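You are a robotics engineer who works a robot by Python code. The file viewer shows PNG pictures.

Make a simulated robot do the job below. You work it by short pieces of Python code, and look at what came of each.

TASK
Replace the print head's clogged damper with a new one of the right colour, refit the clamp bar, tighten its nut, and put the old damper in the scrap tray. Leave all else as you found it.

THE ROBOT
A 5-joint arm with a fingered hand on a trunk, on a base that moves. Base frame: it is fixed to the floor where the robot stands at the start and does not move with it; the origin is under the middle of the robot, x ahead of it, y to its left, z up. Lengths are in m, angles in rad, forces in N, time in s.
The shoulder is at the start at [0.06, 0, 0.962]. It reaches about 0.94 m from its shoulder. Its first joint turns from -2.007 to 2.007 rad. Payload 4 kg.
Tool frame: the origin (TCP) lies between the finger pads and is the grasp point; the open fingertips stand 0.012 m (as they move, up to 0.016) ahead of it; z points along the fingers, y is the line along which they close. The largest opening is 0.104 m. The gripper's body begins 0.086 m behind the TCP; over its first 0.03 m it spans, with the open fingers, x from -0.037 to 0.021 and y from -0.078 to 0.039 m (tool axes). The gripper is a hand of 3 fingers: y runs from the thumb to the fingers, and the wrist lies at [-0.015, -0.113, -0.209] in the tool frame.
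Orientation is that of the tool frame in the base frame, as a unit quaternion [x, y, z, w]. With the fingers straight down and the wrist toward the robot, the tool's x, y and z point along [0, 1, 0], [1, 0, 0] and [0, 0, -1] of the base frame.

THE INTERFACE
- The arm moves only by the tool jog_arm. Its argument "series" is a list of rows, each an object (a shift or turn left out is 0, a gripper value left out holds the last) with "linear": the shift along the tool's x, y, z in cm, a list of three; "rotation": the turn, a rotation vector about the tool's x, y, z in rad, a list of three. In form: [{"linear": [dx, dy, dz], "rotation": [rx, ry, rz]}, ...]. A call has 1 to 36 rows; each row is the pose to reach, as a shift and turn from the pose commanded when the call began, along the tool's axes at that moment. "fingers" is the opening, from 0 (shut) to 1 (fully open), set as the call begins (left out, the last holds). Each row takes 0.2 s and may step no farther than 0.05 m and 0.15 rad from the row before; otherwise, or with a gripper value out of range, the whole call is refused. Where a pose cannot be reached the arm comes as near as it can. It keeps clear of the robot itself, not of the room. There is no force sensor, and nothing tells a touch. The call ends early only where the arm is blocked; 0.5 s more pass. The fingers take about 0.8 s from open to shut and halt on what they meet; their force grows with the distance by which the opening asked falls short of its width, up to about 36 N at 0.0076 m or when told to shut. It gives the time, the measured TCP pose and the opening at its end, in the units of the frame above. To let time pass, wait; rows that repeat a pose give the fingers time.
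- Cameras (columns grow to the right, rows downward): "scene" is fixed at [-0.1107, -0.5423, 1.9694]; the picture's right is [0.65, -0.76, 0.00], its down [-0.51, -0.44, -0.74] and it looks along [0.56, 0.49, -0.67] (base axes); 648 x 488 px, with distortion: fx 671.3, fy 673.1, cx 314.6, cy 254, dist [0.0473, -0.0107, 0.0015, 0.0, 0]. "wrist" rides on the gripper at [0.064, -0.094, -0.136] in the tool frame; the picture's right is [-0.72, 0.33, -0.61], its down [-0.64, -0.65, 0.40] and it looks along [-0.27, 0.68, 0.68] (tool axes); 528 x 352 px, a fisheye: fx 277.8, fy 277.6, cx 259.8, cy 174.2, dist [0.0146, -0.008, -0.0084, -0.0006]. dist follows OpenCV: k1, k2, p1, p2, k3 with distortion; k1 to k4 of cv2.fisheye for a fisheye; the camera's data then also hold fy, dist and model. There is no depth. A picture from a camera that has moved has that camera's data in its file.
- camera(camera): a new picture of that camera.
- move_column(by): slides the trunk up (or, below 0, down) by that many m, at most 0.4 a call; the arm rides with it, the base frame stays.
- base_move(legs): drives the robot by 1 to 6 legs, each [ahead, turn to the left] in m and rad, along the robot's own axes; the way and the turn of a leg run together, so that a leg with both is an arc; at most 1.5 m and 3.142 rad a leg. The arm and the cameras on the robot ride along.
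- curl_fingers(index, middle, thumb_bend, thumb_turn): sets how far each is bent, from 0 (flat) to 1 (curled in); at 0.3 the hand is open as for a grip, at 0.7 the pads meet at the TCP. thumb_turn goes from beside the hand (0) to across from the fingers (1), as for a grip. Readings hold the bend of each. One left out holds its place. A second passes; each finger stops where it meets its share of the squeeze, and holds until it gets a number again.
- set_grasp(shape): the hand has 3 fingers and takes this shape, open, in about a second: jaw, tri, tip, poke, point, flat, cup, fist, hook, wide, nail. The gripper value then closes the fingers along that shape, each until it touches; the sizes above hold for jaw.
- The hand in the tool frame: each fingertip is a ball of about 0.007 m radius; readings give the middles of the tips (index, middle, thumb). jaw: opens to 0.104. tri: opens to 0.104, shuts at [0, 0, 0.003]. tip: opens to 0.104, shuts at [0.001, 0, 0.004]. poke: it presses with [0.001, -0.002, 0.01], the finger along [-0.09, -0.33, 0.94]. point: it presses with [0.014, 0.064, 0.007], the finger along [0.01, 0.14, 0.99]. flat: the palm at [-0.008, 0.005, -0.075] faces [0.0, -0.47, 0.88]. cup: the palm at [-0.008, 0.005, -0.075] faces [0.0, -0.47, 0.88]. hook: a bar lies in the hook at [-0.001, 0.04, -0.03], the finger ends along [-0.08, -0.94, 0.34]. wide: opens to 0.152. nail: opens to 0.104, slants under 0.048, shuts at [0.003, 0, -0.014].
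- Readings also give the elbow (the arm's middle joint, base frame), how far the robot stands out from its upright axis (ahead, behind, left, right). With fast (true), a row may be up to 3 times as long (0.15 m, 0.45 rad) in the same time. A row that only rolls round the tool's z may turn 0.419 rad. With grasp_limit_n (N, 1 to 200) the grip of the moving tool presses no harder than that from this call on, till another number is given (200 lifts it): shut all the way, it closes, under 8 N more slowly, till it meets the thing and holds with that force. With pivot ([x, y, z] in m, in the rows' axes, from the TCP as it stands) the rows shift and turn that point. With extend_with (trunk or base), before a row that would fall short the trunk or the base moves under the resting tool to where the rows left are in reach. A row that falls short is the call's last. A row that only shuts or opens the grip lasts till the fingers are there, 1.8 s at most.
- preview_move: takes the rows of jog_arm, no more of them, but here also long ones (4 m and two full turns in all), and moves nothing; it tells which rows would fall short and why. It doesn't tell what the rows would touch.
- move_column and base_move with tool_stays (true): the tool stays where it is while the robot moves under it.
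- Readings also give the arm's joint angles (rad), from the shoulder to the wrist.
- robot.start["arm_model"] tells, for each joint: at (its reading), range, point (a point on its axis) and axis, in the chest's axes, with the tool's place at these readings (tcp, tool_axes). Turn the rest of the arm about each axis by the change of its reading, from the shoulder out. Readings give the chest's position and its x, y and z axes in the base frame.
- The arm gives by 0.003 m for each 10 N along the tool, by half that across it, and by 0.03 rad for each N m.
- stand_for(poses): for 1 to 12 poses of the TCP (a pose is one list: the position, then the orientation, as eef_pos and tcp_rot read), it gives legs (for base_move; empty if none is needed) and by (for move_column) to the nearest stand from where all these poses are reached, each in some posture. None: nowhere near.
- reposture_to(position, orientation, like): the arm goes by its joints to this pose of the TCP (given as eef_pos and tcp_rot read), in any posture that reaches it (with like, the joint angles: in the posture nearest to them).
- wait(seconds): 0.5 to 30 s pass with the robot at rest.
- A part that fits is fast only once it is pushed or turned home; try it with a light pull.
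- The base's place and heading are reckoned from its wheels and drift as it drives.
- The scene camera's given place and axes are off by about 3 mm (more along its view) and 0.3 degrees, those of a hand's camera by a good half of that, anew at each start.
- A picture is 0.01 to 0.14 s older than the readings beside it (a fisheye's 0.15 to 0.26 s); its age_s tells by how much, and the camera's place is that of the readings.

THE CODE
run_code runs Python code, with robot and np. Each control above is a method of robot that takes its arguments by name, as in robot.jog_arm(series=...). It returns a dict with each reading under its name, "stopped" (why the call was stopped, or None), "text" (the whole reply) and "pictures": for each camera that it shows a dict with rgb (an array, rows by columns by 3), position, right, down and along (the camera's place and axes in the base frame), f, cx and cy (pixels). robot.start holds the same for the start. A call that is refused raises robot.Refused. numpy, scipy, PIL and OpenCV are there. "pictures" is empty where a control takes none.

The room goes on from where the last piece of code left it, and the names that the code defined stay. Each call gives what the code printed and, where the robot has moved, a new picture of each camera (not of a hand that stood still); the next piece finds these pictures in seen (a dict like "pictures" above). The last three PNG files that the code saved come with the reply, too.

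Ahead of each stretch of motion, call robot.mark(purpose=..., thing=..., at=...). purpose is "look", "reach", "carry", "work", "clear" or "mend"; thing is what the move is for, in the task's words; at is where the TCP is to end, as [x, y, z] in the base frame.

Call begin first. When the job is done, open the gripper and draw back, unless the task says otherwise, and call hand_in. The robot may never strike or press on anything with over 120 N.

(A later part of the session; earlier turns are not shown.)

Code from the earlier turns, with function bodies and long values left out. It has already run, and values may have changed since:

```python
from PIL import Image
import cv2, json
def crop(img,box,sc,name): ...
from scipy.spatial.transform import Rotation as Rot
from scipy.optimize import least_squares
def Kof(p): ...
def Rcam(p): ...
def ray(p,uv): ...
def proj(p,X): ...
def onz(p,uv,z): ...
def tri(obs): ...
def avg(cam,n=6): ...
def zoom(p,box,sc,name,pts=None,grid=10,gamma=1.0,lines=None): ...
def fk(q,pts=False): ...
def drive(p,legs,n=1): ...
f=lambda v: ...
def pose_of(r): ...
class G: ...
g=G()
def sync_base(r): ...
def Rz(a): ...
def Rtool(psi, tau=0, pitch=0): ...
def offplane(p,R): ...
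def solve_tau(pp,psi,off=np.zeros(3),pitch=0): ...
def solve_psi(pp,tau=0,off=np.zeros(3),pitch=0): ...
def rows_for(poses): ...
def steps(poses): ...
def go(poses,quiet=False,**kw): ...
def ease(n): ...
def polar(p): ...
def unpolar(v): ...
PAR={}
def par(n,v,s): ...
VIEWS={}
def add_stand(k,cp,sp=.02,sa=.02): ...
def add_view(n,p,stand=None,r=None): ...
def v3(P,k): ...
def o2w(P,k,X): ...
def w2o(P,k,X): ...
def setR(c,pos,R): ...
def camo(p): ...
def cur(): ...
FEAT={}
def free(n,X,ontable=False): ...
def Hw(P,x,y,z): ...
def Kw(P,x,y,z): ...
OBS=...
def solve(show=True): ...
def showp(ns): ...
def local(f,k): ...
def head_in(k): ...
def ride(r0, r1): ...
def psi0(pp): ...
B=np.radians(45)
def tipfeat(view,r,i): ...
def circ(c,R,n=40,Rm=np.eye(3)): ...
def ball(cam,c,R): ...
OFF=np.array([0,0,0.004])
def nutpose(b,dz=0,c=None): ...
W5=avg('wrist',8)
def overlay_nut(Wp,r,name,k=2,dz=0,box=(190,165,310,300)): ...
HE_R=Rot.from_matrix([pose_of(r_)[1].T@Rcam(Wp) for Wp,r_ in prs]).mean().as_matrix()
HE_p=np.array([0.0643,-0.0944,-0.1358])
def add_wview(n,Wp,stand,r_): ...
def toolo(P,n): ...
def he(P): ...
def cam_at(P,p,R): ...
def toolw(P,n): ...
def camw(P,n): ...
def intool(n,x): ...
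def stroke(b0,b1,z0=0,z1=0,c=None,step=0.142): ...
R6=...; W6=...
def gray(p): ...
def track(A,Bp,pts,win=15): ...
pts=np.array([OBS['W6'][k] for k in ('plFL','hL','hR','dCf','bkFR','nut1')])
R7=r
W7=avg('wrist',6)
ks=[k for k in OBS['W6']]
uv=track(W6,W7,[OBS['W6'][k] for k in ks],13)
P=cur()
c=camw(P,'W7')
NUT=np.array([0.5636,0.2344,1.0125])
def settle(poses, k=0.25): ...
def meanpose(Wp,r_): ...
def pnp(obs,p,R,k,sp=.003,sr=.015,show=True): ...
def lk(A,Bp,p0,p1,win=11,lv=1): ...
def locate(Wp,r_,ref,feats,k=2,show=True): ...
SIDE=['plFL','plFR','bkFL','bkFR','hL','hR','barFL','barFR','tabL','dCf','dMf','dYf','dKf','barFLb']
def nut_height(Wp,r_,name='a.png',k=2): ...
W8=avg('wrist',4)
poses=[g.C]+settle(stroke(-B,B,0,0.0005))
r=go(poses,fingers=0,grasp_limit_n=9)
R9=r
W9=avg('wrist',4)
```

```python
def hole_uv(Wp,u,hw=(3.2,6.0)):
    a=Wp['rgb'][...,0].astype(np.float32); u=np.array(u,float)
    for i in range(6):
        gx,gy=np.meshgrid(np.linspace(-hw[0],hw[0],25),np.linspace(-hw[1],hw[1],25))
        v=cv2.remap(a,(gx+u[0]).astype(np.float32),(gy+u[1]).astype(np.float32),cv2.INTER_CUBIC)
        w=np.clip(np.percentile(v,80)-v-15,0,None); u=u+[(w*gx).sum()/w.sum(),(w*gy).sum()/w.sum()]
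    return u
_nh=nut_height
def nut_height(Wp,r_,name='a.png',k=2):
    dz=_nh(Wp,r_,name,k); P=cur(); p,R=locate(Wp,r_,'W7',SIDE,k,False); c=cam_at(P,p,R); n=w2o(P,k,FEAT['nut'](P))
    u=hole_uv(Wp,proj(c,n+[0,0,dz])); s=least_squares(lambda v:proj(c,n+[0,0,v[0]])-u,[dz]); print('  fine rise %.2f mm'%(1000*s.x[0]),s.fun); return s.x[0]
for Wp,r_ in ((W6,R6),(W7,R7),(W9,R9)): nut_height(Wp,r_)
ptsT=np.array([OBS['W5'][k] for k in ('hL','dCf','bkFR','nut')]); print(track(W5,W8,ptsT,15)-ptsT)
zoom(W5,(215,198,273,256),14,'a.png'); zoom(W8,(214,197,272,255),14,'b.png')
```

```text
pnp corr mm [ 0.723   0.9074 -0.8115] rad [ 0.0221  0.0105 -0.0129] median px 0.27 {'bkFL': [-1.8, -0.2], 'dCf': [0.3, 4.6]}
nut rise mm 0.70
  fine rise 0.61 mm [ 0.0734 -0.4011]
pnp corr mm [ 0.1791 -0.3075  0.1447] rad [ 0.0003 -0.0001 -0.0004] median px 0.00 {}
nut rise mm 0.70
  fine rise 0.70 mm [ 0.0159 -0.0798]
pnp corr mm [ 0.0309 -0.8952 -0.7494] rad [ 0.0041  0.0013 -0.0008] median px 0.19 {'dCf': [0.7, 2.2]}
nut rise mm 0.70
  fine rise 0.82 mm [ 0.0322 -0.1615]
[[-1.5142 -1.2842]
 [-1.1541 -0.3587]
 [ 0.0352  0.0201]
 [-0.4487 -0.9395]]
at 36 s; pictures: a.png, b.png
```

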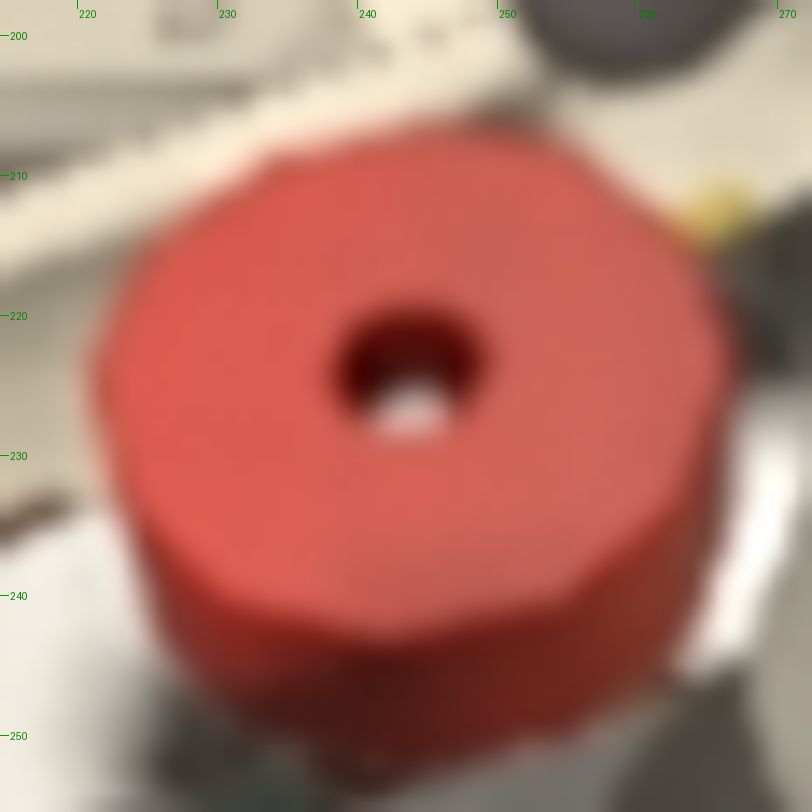

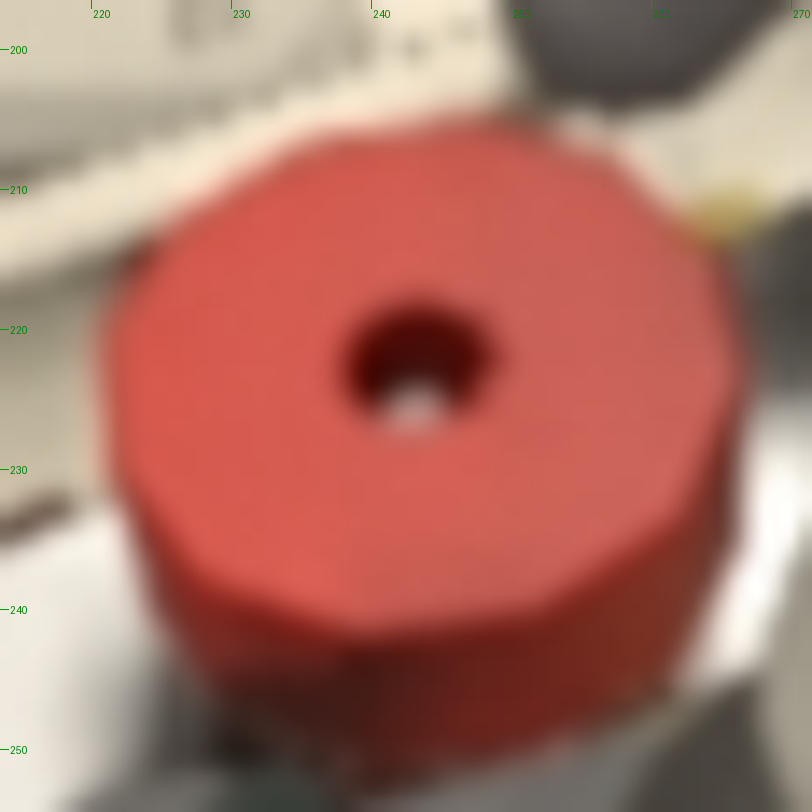

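```python
def nut_height(Wp,r_,name='a.png',k=2,show=False):
    P=cur(); p,R=locate(Wp,r_,'W7',SIDE,k,show); c=cam_at(P,p,R); n=w2o(P,k,FEAT['nut'](P))
    a=Wp['rgb'].astype(np.float32); best=None; rg=np.ascontiguousarray(a[...,0]-a[...,1]); ar=np.ascontiguousarray(a[...,0])
    for dz in np.arange(-.002,.02,.0002):
        u=proj(c,n+[0,0,dz]); S=lambda d:cv2.getRectSubPix(ar,(1,5),tuple(u+[d,0])).mean()
        val=S(0)-.5*(S(3.5)+S(-3.5))
        if cv2.getRectSubPix(rg,(9,5),tuple(u)).mean()>50 and (best is None or val<best[0]): best=(val,dz)
    u=hole_uv(Wp,proj(c,n+[0,0,best[1]])); s=least_squares(lambda v:proj(c,n+[0,0,v[0]])-u,[best[1]]); dz=s.x[0]
    zoom(Wp,(195,180,285,270),9,name,lines=[proj(c,circ(n+[0,0,dz-z],.0147)) for z in (0,.012)])
    print('nut rise %.2f mm'%(1000*dz),np.round(s.fun,1)); return dz
g.rise=0.0008; g.n=2; TOP=[W5,W8]
def cycle_off():
    z0=g.rise-0.0005; zc=(g.C[0]+g.C[1]@OFF)[2]-NUT[2]
    go([g.C]+stroke(B,-B,zc,z0),fingers=0.42,quiet=True); TOP.append(avg('wrist',3))
    r=go([g.C]+settle(stroke(-B,B,z0,z0+0.002)),fingers=0,grasp_limit_n=9); g.W=avg('wrist',4); g.n+=1
    old=g.rise; g.rise=nut_height(g.W,r); return r['stopped'] or g.rise-old>0.0008
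for i in range(2):
    if cycle_off(): break
Image.fromarray(np.hstack([cv2.resize(t['rgb'][195:257,213:275],None,fx=5,fy=5,interpolation=cv2.INTER_CUBIC) for t in TOP[-4:]])).save('b.png')
```

```text
t 46.1 pos [0.5633 0.2359 1.0174] err mm [ 1.2875 -0.6177 -0.3992] rot err [ 0.0026  0.006  -0.0039] open 0.0258 q [1.546, 0.126, 0.0, 1.861, 0.0, 0.232, -0.97] tips [[0.0001, 0.0182, 0.0034], [-0.0081, -0.002, -0.0587], [0.0003, -0.0198, 0.0027]]
nut rise 1.08 mm [ 0. -0.]
t 55.9 pos [0.5616 0.2357 1.0181] err mm [-0.4125 -0.8177  0.018 ] rot err [ 0.0026  0.006  -0.0039] open 0.0262 q [1.548, 0.126, 0.0, 1.859, 0.0, 0.234, -0.97] tips [[-0.0004, 0.0196, 0.0046], [-0.0091, -0.0017, -0.0584], [0.001, -0.0207, 0.0035]]
nut rise 1.34 mm [-0.   0.2]
at 56 s; pictures: scene, wrist, a.png, b.png
```

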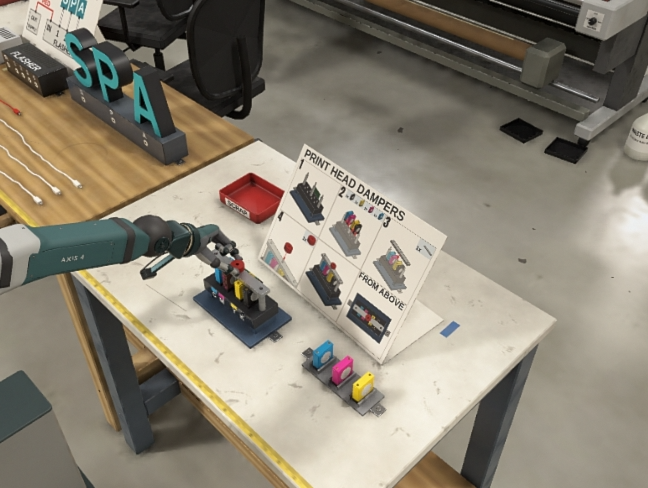

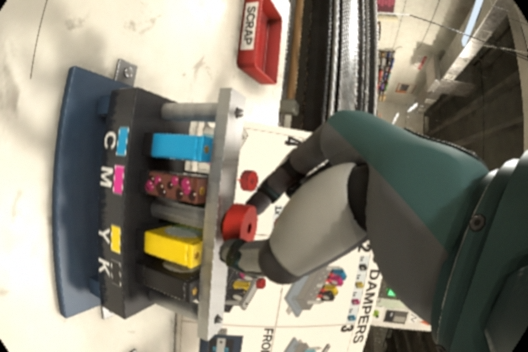

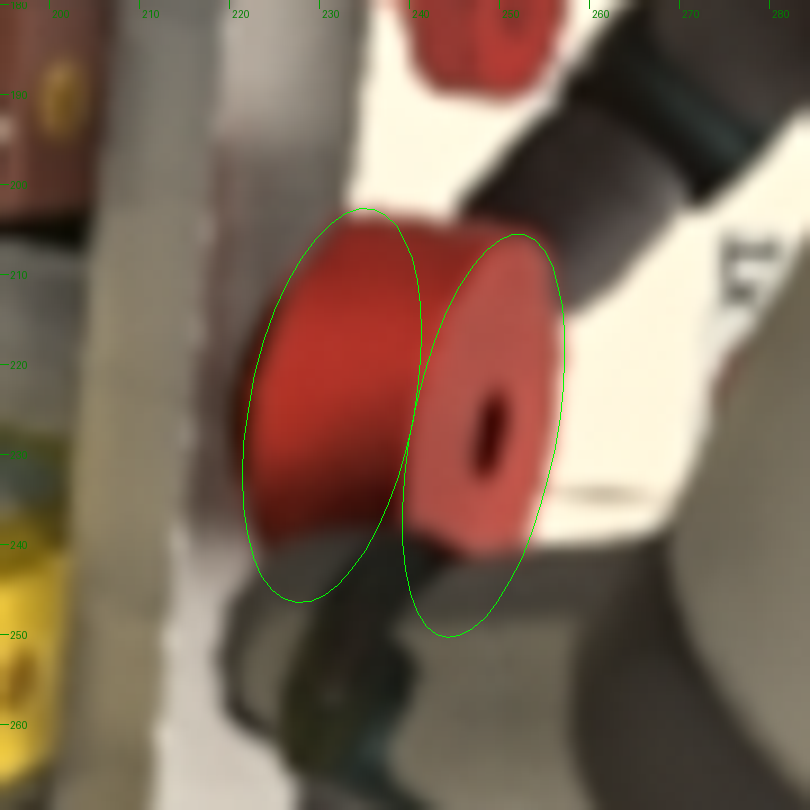

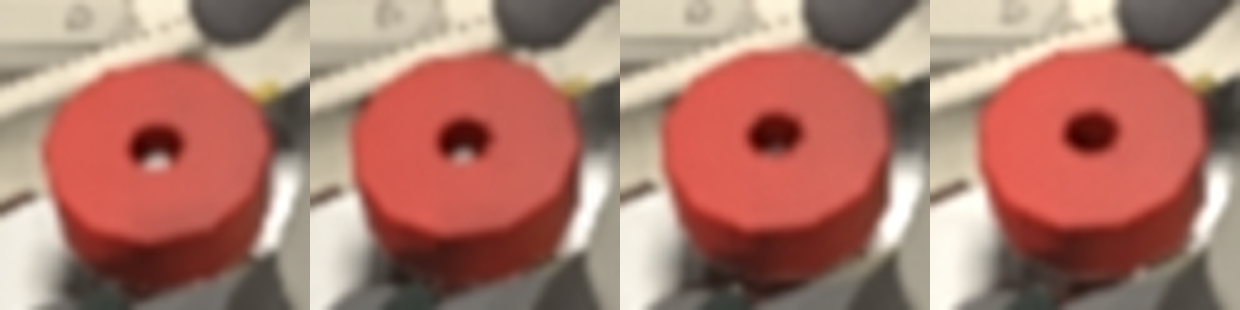

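```python
for i in range(5):
    if cycle_off(): break
print(g.n)
```

```text
t 66.0 pos [0.5633 0.2369 1.0188] err mm [1.2875 0.3823 0.46  ] rot err [ 0.0011  0.0046 -0.0019] open 0.0251 q [1.548, 0.124, 0.0, 1.859, 0.0, 0.234, -0.969] tips [[-0.0004, 0.0198, 0.0036], [-0.0076, -0.0029, -0.0588], [0.0008, -0.0201, 0.0024]]
nut rise 1.59 mm [ 0.1 -0.3]
t 75.6 pos [0.5626 0.2357 1.0188] err mm [ 0.5875 -0.8177  0.2067] rot err [-0.0028  0.0024 -0.0002] open 0.0234 q [1.546, 0.126, 0.0, 1.859, 0.0, 0.23, -0.974] tips [[0.0, 0.0192, 0.005], [-0.008, -0.0033, -0.0577], [-0.0007, -0.0199, 0.0035]]
nut rise 1.81 mm [ 0.1 -0.4]
t 85.4 pos [0.5632 0.2358 1.0183] err mm [ 1.1875 -0.7177 -0.5044] rot err [ 0.0018  0.0043 -0.0035] open 0.0248 q [1.546, 0.124, 0.0, 1.859, 0.0, 0.232, -0.97] tips [[-0.0003, 0.0182, 0.0039], [-0.0089, -0.0033, -0.0584], [0.0006, -0.0211, 0.0024]]
nut rise 1.95 mm [ 0.  -0.1]
t 94.9 pos [0.5639 0.237  1.0186] err mm [ 1.8875  0.4823 -0.3451] rot err [ 0.0051  0.0027 -0.0023] open 0.0213 q [1.546, 0.124, 0.0, 1.859, 0.0, 0.234, -0.967] tips [[-0.0001, 0.0187, 0.0045], [-0.008, -0.0031, -0.0582], [-0.0003, -0.0198, 0.0025]]
nut rise 2.21 mm [ 0.  -0.2]
t 104.7 pos [0.5619 0.236  1.0193] err mm [-0.1125 -0.5177  0.0931] rot err [ 0.0023  0.0012 -0.0034] open 0.0203 q [1.548, 0.122, 0.0, 1.859, 0.0, 0.234, -0.969] tips [[0.0, 0.0187, 0.0046], [-0.0091, -0.0023, -0.0586], [-0.0015, -0.021, 0.0031]]
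nut rise 2.46 mm [ 0.1 -0.4]
9
at 105 s; pictures: scene, wrist, a.png
```

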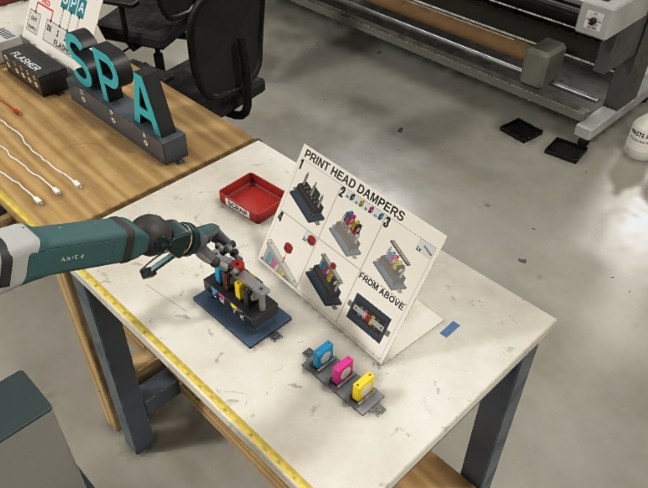

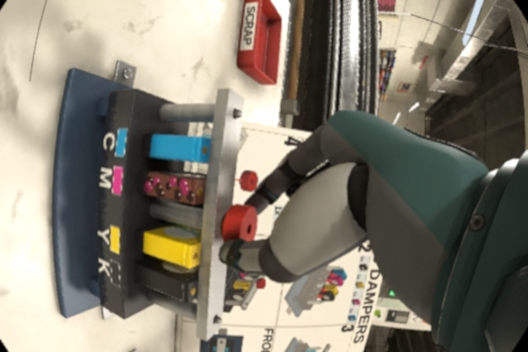

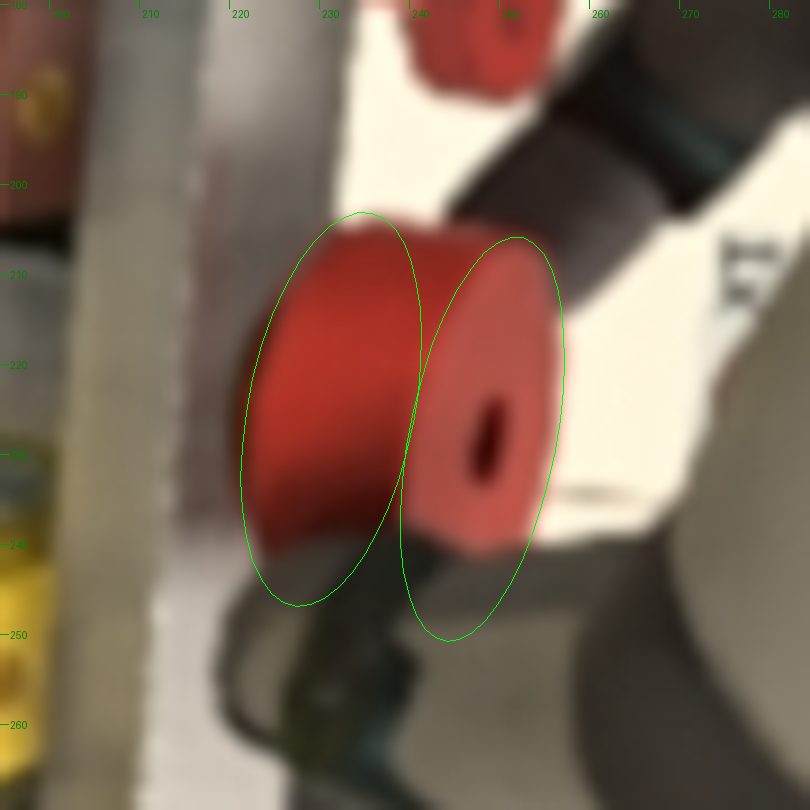

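```python
for i in range(8):
    if cycle_off(): break
print(g.n)
```

```text
t 114.5 pos [0.5626 0.236  1.0192] err mm [ 0.5875 -0.5177 -0.2602] rot err [ 0.0034  0.0035 -0.0029] open 0.0249 q [1.548, 0.124, 0.0, 1.855, 0.0, 0.237, -0.967] tips [[-0.0001, 0.0188, 0.0034], [-0.0079, -0.0038, -0.0586], [0.0, -0.0203, 0.003]]
nut rise 2.75 mm [ 0.1 -0.5]
t 123.8 pos [0.5634 0.2371 1.0206] err mm [1.3875 0.5823 0.8493] rot err [ 0.0023  0.0012 -0.0034] open 0.0226 q [1.548, 0.124, 0.0, 1.855, 0.0, 0.234, -0.97] tips [[0.0001, 0.0189, 0.0053], [-0.0082, -0.0021, -0.0591], [-0.0005, -0.0214, 0.003]]
nut rise 2.93 mm [ 0.1 -0.5]
t 133.6 pos [0.5628 0.2364 1.019 ] err mm [ 0.7875 -0.1177 -0.9304] rot err [ 0.0013  0.0017 -0.0057] open 0.0247 q [1.548, 0.122, 0.0, 1.857, 0.0, 0.236, -0.967] tips [[0.0001, 0.0196, 0.004], [-0.0089, -0.0027, -0.058], [0.0009, -0.0199, 0.002]]
nut rise 3.18 mm [ 0.1 -0.7]
t 143.6 pos [0.5624 0.2359 1.0219] err mm [ 0.3875 -0.6177  1.7236] rot err [ 0.0032  0.0057 -0.0055] open 0.0241 q [1.548, 0.126, 0.0, 1.852, 0.0, 0.241, -0.97] tips [[0.0012, 0.0192, 0.0047], [-0.0087, -0.0028, -0.0592], [0.0012, -0.0206, 0.0024]]
nut rise 3.41 mm [ 0.1 -0.4]
t 153.5 pos [0.563  0.2351 1.0205] err mm [ 0.9875 -1.4177  0.0952] rot err [ 0.0028  0.0038 -0.0012] open 0.0247 q [1.548, 0.124, 0.0, 1.854, 0.0, 0.237, -0.97] tips [[0.0002, 0.0193, 0.0038], [-0.0089, -0.0021, -0.058], [0.0001, -0.0201, 0.003]]
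nut rise 3.58 mm [ 0.1 -0.5]
t 163.3 pos [0.564  0.2357 1.0205] err mm [ 1.9875 -0.8177 -0.0816] rot err [ 0.0066  0.004  -0.0043] open 0.0227 q [1.548, 0.124, 0.0, 1.852, 0.0, 0.241, -0.967] tips [[0.0006, 0.0181, 0.0044], [-0.0093, -0.0018, -0.0588], [0.0004, -0.0211, 0.0036]]
nut rise 3.86 mm [ 0.1 -0.5]
t 173.3 pos [0.5622 0.2356 1.0208] err mm [ 0.1875 -0.9177 -0.0558] rot err [ 0.0034  0.0035 -0.0029] open 0.0256 q [1.548, 0.124, 0.0, 1.852, 0.0, 0.239, -0.97] tips [[-0.0003, 0.0189, 0.0036], [-0.0085, -0.002, -0.0591], [0.0012, -0.0197, 0.0028]]
nut rise 4.18 mm [ 0.2 -0.8]
t 183.0 pos [0.562  0.2355 1.0213] err mm [-0.0125 -1.0177  0.1215] rot err [ 0.0003  0.003  -0.0016] open 0.027 q [1.548, 0.12, 0.0, 1.854, 0.0, 0.241, -0.97] tips [[0.0019, 0.0189, 0.0034], [-0.0079, -0.0025, -0.0575], [0.0013, -0.0196, 0.0031]]
nut rise 4.92 mm [-0.2  1. ]
17
at 183 s; pictures: scene, wrist, a.png
```

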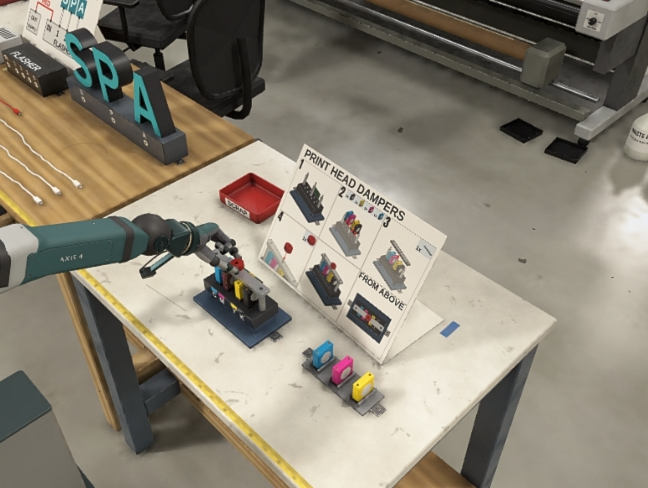

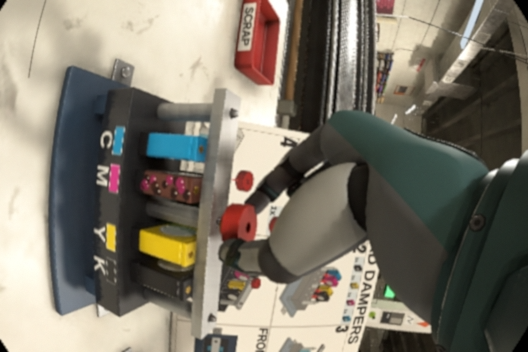

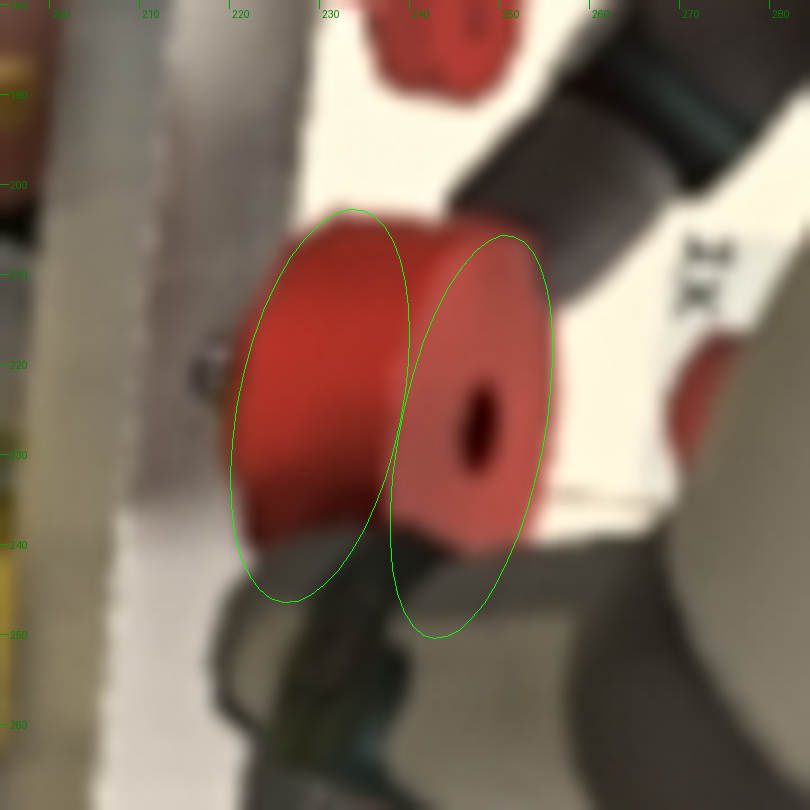

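```python
zc=(g.C[0]+g.C[1]@OFF)[2]-NUT[2]; print(zc)
poses=settle([nutpose(B-np.radians(4)*min(1,t*2),zc+dz) for t,dz in zip(np.linspace(0.2,1,5),(0.002,0.005,0.009,0.015,0.020))])
robot.mark(purpose='carry',thing='nut: lift it off and lay it on the table',at=[0.52,0.41,0.897])
r=go(poses); R10=r; W10=avg('wrist',6)
zoom(W10,(170,170,290,280),8,'a.png')
```

```text
0.005679232938887946
t 184.5 pos [0.5619 0.2348 1.0428] err mm [-0.4393 -1.552   1.3649] rot err [ 0.0003  0.0043 -0.0015] open 0.027 q [1.553, 0.134, 0.0, 1.745, 0.0, 0.403, -0.871] tips [[0.0019, 0.0189, 0.0034], [-0.0079, -0.0025, -0.0575], [0.0013, -0.0196, 0.0031]]
at 185 s; pictures: scene, wrist, a.png
```

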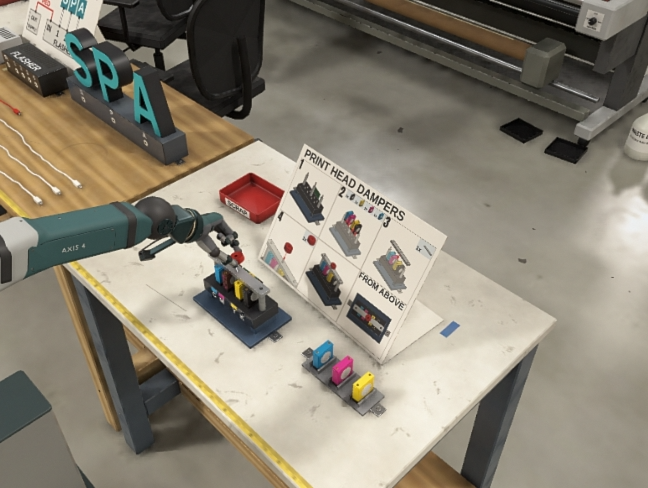

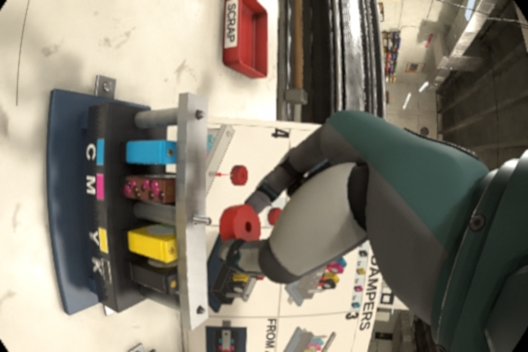

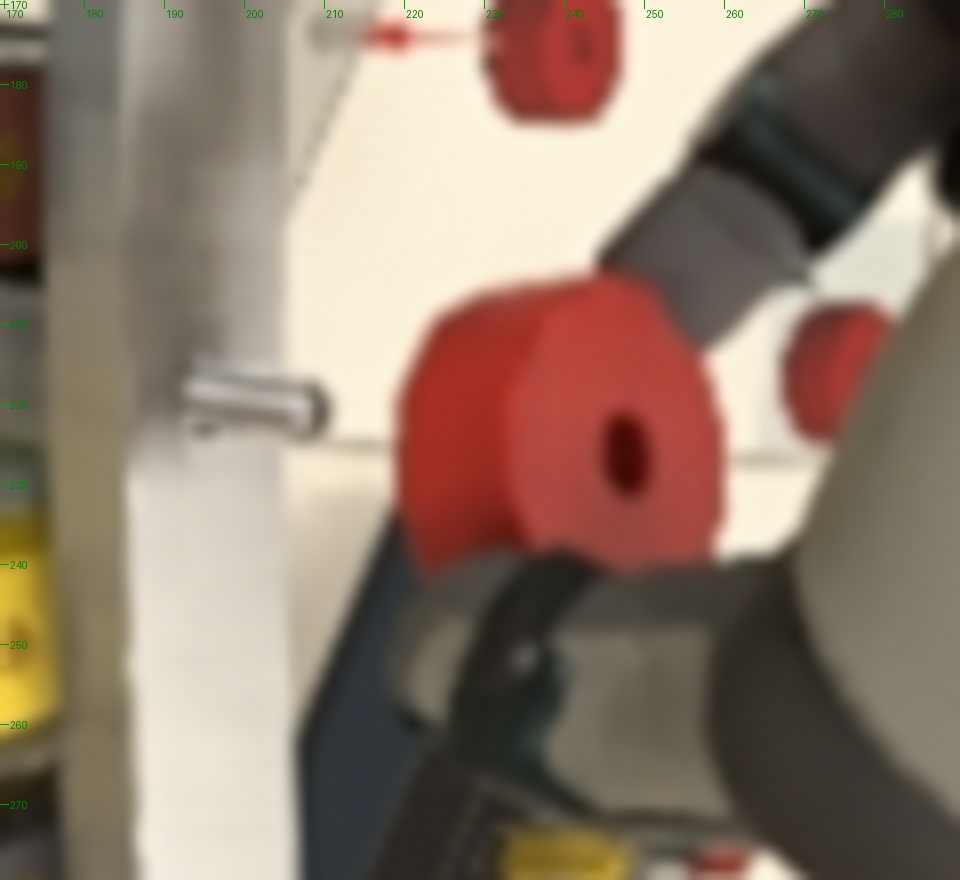

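```python
def unz(pts,box,sc): return np.array(pts,float)/sc+[box[0]-.5,box[1]-.5]
def frame_z(a):
    a=a/np.linalg.norm(a); u=np.cross([0,1,0],a);u/=np.linalg.norm(u); return np.array([u,np.cross(a,u),a]).T
def dcurve(C,U):
    A=C[:-1][None];Bv=(C[1:]-C[:-1])[None];U=np.array(U)[:,None]; t=np.clip(((U-A)*Bv).sum(-1)/(Bv**2).sum(-1),0,1)
    return np.linalg.norm(A+t[...,None]*Bv-U,axis=-1).min(1)
def fit_nut(Wp,top,hole,bot,a0,name='a.png',box=(200,185,280,265)):
    P=cur(); c=cam_at(P,np.zeros(3),np.eye(3))
    def mk(v): return v[:3],Rot.from_rotvec([v[3],v[4],0]).as_matrix()@a0
    def res(v):
        m,a=mk(v);F=frame_z(a)
        return np.r_[dcurve(proj(c,circ(m+.006*a,.0147,80,F)),top),dcurve(proj(c,circ(m-.006*a,.0147,80,F)),bot),2*(proj(c,m+.006*a)-hole),(m-[0,-.0005,.003])/[.004,.0008,.004]]
    s=least_squares(res,[0,0,.003,0,0],x_scale=[.001]*3+[.05]*2); m,a=mk(s.x);F=frame_z(a)
    zoom(Wp,box,10,name,lines=[proj(c,circ(m+z*a,.0147,40,F)) for z in (.006,-.006)]); print('nut in tool',1000*m,a,'rms',np.sqrt(np.mean(s.fun**2))); return m,a
bx=(170,170)
mN,aN=fit_nut(W10,unz([(600,272),(640,283),(700,355),(722,420),(723,490),(715,555),(508,430),(520,350),(555,295),(520,520)],bx,8),unz((627,455),bx,8),unz([(397,430),(405,370),(440,315),(400,510),(425,570)],bx,8),g.C[1].T@[0,0,1])
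print('axis in world',g.C[1]@aN, 'tilt about y',np.degrees(np.arctan2(aN[0],-aN[2])),'pitch',np.degrees(np.arcsin(aN[1])))
P=cur(); p,R=locate(W10,R10,'W7',SIDE); c=cam_at(P,p,R); n=w2o(P,2,Hw(P,0,0,P['barz']))
for h in (0,.008,.010,.012): print(h,proj(c,n+[0,0,h]))
```

```text
nut in tool [ 1.4544 -0.2976  5.4153] [-0.3309  0.052  -0.9422] rms 0.3567167235465944
axis in world [-0.1072  0.2617  0.9592] tilt about y -19.351757396402764 pitch 2.9786350530475607
pnp corr mm [-0.0315 -0.1887 -1.0236] rad [ 0.0029 -0.0012  0.0094] median px 0.60 {'bkFL': [-10.1, 1.9], 'barFR': [1.9, -28.8], 'dMf': [-3.7, 16.1]}
0 [195.9825 218.304 ]
0.008 [205.1675 219.724 ]
0.01 [207.5303 220.083 ]
0.012 [209.9199 220.4436]
at 185 s; pictures: a.png
```

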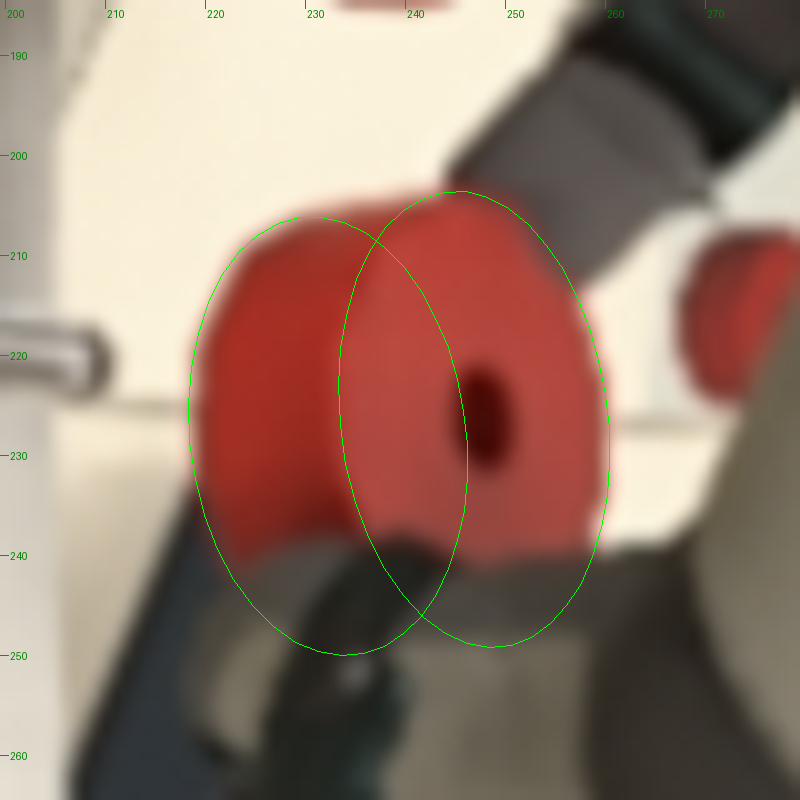

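```python
Hc,Ha=head_in(2); ZT=Hc[2]
def H(x,y,z): return Hc+Rz(Ha)@[x,y,z]
def bez(P_,t):
    P_=[np.array(p,float) for p in P_]
    while len(P_)>1: P_=[a+(b-a)*t for a,b in zip(P_,P_[1:])]
    return P_[0]
def smooth(n):
    w=np.ones(n); 
    if n>=6: w[0]=.45;w[1]=.85;w[-1]=.15;w[-2]=.45;w[-3]=.8
    elif n>=3: w[0]=.6;w[-1]=.25;w[-2]=.7
    return np.cumsum(w)/w.sum()
def path(ctrl,tau0,tau1,off,pitch0=0,pitch1=0,v=0.03,w=0.12,tfun=lambda t:t):
    ts=np.linspace(0,1,81); f=lambda t:solve_psi(bez(ctrl,t),tau0+(tau1-tau0)*tfun(t),off,pitch0+(pitch1-pitch0)*tfun(t))[:2]
    Q=[f(t) for t in ts]
    s=np.r_[0,np.cumsum([max(np.linalg.norm(a[0]-b[0])/v,Rot.from_matrix(a[1].T@b[1]).magnitude()/w,1e-6) for a,b in zip(Q,Q[1:])])]
    n=int(np.ceil(s[-1]+2.3)); return [f(t) for t in np.interp(smooth(n)*s[-1],s,ts)]
def tau_now(): R=g.C[1]; y=R[:,1]; psi=np.arctan2(y[1],y[0]); pit=np.arcsin(y[2]); M=Rtool(psi,0,pit).T@R; return Rot.from_matrix(M).as_rotvec()[1],pit
print(np.degrees(tau_now()))
tN=np.radians(-19.3); NP=H(-0.04,0.175,0.0112)
p_now=g.C[0]+g.C[1]@mN
poses=path([p_now,H(-.01,.10,.175),H(-.04,.185,.15),NP+[0,0,.06],NP],tau_now()[0],tN,mN,0,-0.03,tfun=lambda t:min(1,t*1.4))
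print(len(poses),steps(poses),poses[-1][1]@aN)
print(np.array([Rz(-Ha)@(p+R@mN-Hc) for p,R in poses]))
pv=robot.preview_move(series=rows_for(poses)); print(pv['text'])
```

```text
[-35.5158   0.    ]
12 (np.float64(0.029205013189030567), 0.05600621795758208) [0.0666 0.0476 0.9966]
[[-0.0017  0.0125  0.1561]
 [-0.005   0.0371  0.1592]
 [-0.0099  0.066   0.1599]
 [-0.0158  0.0946  0.1566]
 [-0.0224  0.1218  0.1477]
 [-0.0289  0.1454  0.1317]
 [-0.0344  0.1625  0.1086]
 [-0.0379  0.1717  0.0811]
 [-0.0395  0.1749  0.0521]
 [-0.04    0.1752  0.0287]
 [-0.04    0.175   0.0156]
 [-0.04    0.175   0.0112]]
every row is in reach
fingertips at the last pose, as now bent (base frame): [[0.557, 0.424, 0.897], [0.534, 0.422, 0.958], [0.525, 0.401, 0.898]]
at 185 s; pictures: scene, wrist
```

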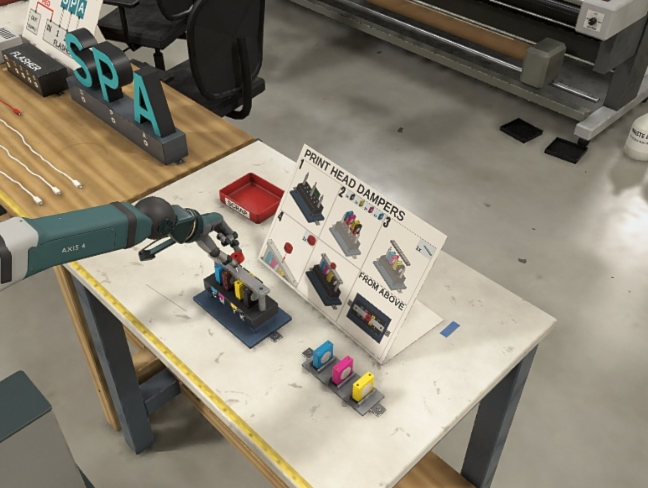

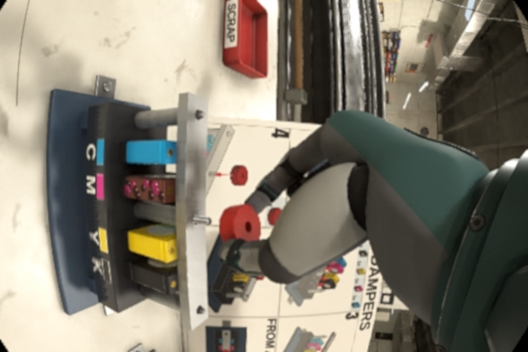

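```python
poses=path([p_now,H(-.01,.10,.175),H(-.04,.185,.15),NP+[0,0,.06],NP],tau_now()[0],tN,mN,0,0.045,tfun=lambda t:min(1,t*1.4))
print(poses[-1][1]@aN)
robot.mark(purpose='carry',thing='nut: lay it on the table',at=poses[-1][0].tolist())
r=go(poses); R11=r; W11=avg('wrist',6); S11=avg('scene',4)
P=cur(); c=cam_at(P,np.zeros(3),np.eye(3))
zoom(W11,(190,175,290,275),9,'a.png',lines=[proj(c,circ(mN+z*aN,.0147,40,frame_z(aN))) for z in (.006,-.006)])
zoom(S11,(140,230,230,310),9,'b.png')
```

```text
[0.0063 0.0032 1.    ]
t 187.3 pos [0.5412 0.4131 0.8986] err mm [ 0.1636 -0.2737 -0.7899] rot err [ 0.0027  0.0041 -0.0025] open 0.027 q [1.269, 0.29, 0.0, 1.915, 0.0, 0.183, -0.497] tips [[0.0019, 0.0189, 0.0034], [-0.0079, -0.0025, -0.0575], [0.0013, -0.0196, 0.0031]]
at 187 s; pictures: scene, wrist, a.png, b.png
```

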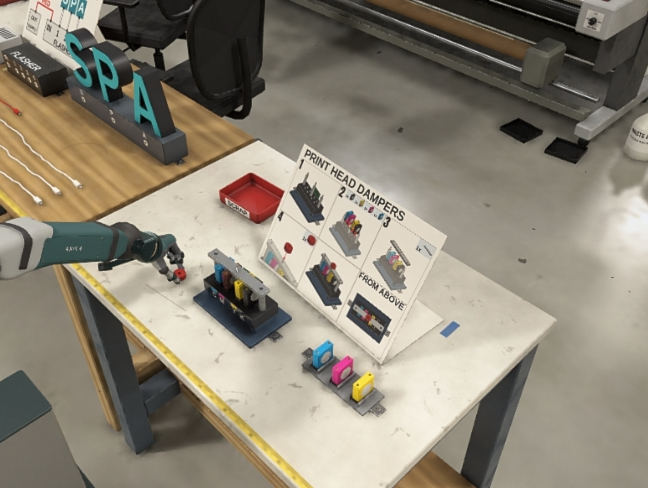

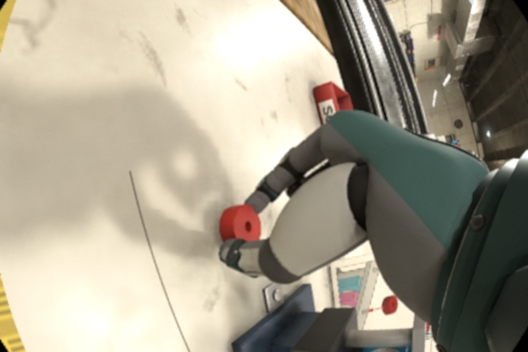

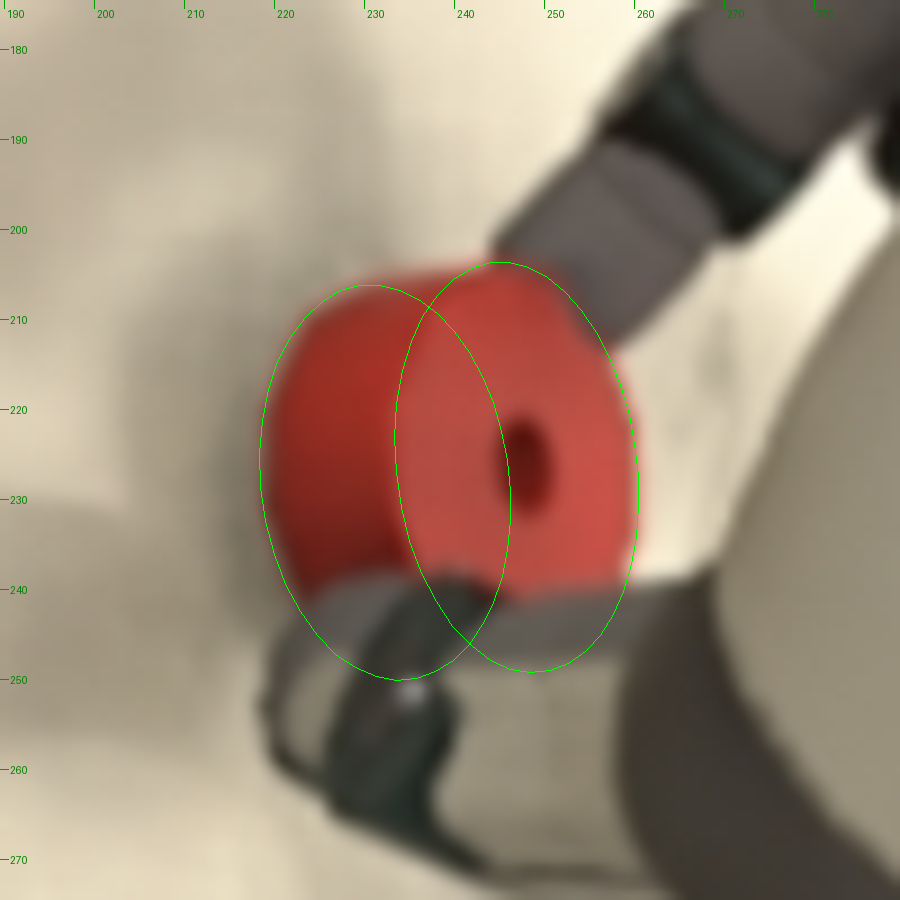

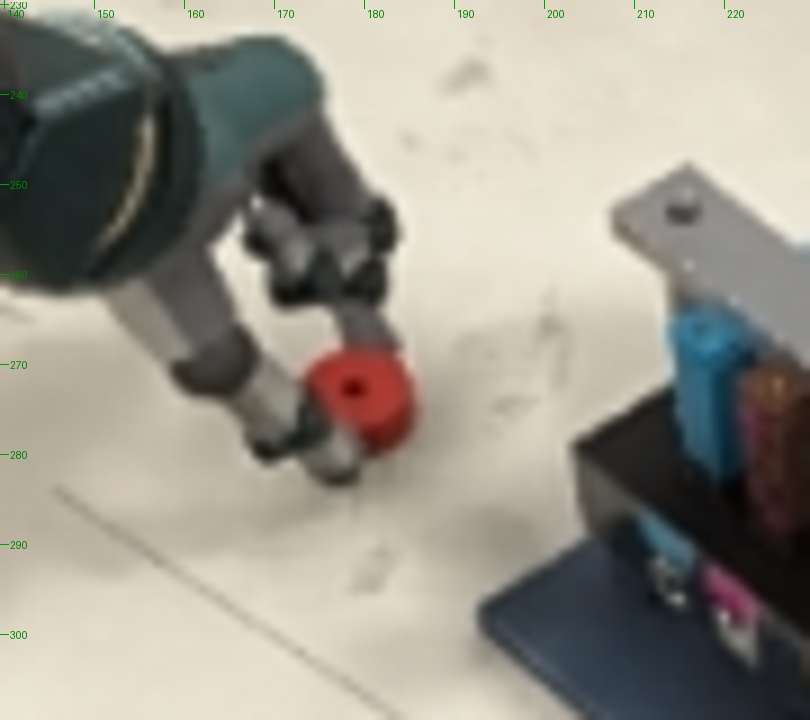

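```python
robot.mark(purpose='clear',thing='nut',at=(g.C[0]+[0,0,.03]).tolist())
r=go([g.C],fingers=0.43); W12=avg('wrist',4); R12=r
Z0=np.zeros(3)
BG=H(0,0,0.119); pB,RB,tB=solve_tau(BG,Ha); print(np.degrees(tB))
p_now=g.C[0]
poses=path([p_now,p_now+[0,0,.12],H(-.04,.17,.19),H(0,.03,.18),BG+[0,0,.028]],tN,tB,Z0,0.045,0,v=0.036)
print(len(poses),steps(poses)); print(np.array([Rz(-Ha)@(p-Hc) for p,R in poses]))
robot.mark(purpose='reach',thing='clamp bar',at=BG.tolist())
r=go(poses); R13=r; W13=avg('wrist',6)
P=cur(); c=cam_at(P,np.zeros(3),np.eye(3))
zoom(W12,(190,175,290,275),9,'a.png',lines=[proj(c,circ(mN+z*aN,.0147,40,frame_z(aN))) for z in (.006,-.006)])
add_wview('W13',W13,2,R13); P=cur(); names=[f for f in FEAT if f[:2] not in('ti','nu')]; uv=proj(camw(P,'W13'),np.array([FEAT[f](P) for f in names]))
print({f:np.round(u,1).tolist() for f,u in zip(names,uv) if 0<u[0]<528 and 0<u[1]<352})
zoom(W13,(70,110,300,340),4.5,'b.png',pts=uv,grid=20)
```

```text
t 188.5 pos [0.5411 0.4131 0.8988] err mm [ 0.0636 -0.2737 -0.5899] rot err [ 0.0016  0.0069 -0.0012] open 0.0446 q [1.269, 0.29, 0.0, 1.915, 0.0, 0.185, -0.497] tips [[-0.0002, 0.0287, 0.0045], [-0.0075, -0.004, -0.0485], [-0.0001, -0.0308, 0.0028]]
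-1.609247360351233
11 (np.float64(0.0345437701697922), 0.11262633722168056)
[[-0.0402  0.1753  0.0324]
 [-0.0401  0.1745  0.0617]
 [-0.0391  0.1707  0.0961]
 [-0.0364  0.1599  0.1286]
 [-0.0306  0.1377  0.154 ]
 [-0.0227  0.1069  0.1671]
 [-0.0143  0.0736  0.1702]
 [-0.0066  0.0402  0.166 ]
 [-0.0016  0.015   0.1574]
 [-0.0001  0.0032  0.15  ]
 [ 0.      0.      0.147 ]]
t 191.0 pos [0.5641 0.2348 1.0307] err mm [ 0.6063 -0.0749  1.1095] rot err [-0.0015  0.0029  0.0013] open 0.0455 q [1.607, 0.258, 0.0, 1.527, 0.0, 0.712, -0.049] tips [[-0.0002, 0.0287, 0.0045], [-0.0084, -0.0028, -0.0483], [-0.0001, -0.0308, 0.0028]]
{'plFL': [53.7, 242.0], 'plFR': [214.4, 350.4], 'plBL': [124.4, 159.7], 'plBR': [251.7, 263.9], 'bkFL': [86.2, 219.8], 'bkFR': [239.8, 327.4], 'bkBL': [134.0, 164.3], 'bkBR': [263.2, 269.0], 'hL': [140.2, 169.4], 'hR': [288.6, 287.0], 'barFL': [114.3, 167.4], 'barBL': [135.7, 145.3], 'barFR': [295.3, 306.4], 'barBR': [302.5, 282.4], 'tabL': [81.5, 189.3], 'tabR': [241.1, 309.3], 'ktL': [289.2, 322.2], 'dCf': [152.3, 217.7], 'dCb': [177.2, 183.5], 'dMf': [181.4, 240.8], 'dMb': [203.1, 205.4], 'dYf': [226.3, 273.7], 'dYb': [243.0, 237.9], 'dKf': [251.2, 290.5], 'dKb': [265.2, 255.2], 'kCf': [333.9, 344.1], 'kCb': [339.4, 321.1], 'kMb': [359.2, 333.8], 'kYb': [375.4, 343.6], 'tape': [368.8, 236.7], 'signc': [363.5, 225.9], 'spot': [393.2, 247.3], 'spot2': [379.5, 312.0], 'scr2': [48.0, 278.7], 'stain': [46.9, 163.6], 'tcor': [397.7, 211.2], 'sgBL': [159.6, 125.4], 'lab2': [133.9, 39.9], 'sgred': [241.3, 128.0], 'barFLb': [111.5, 172.7], 'barFRb': [287.8, 307.0]}
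at 191 s; pictures: scene, wrist, a.png, b.png
```

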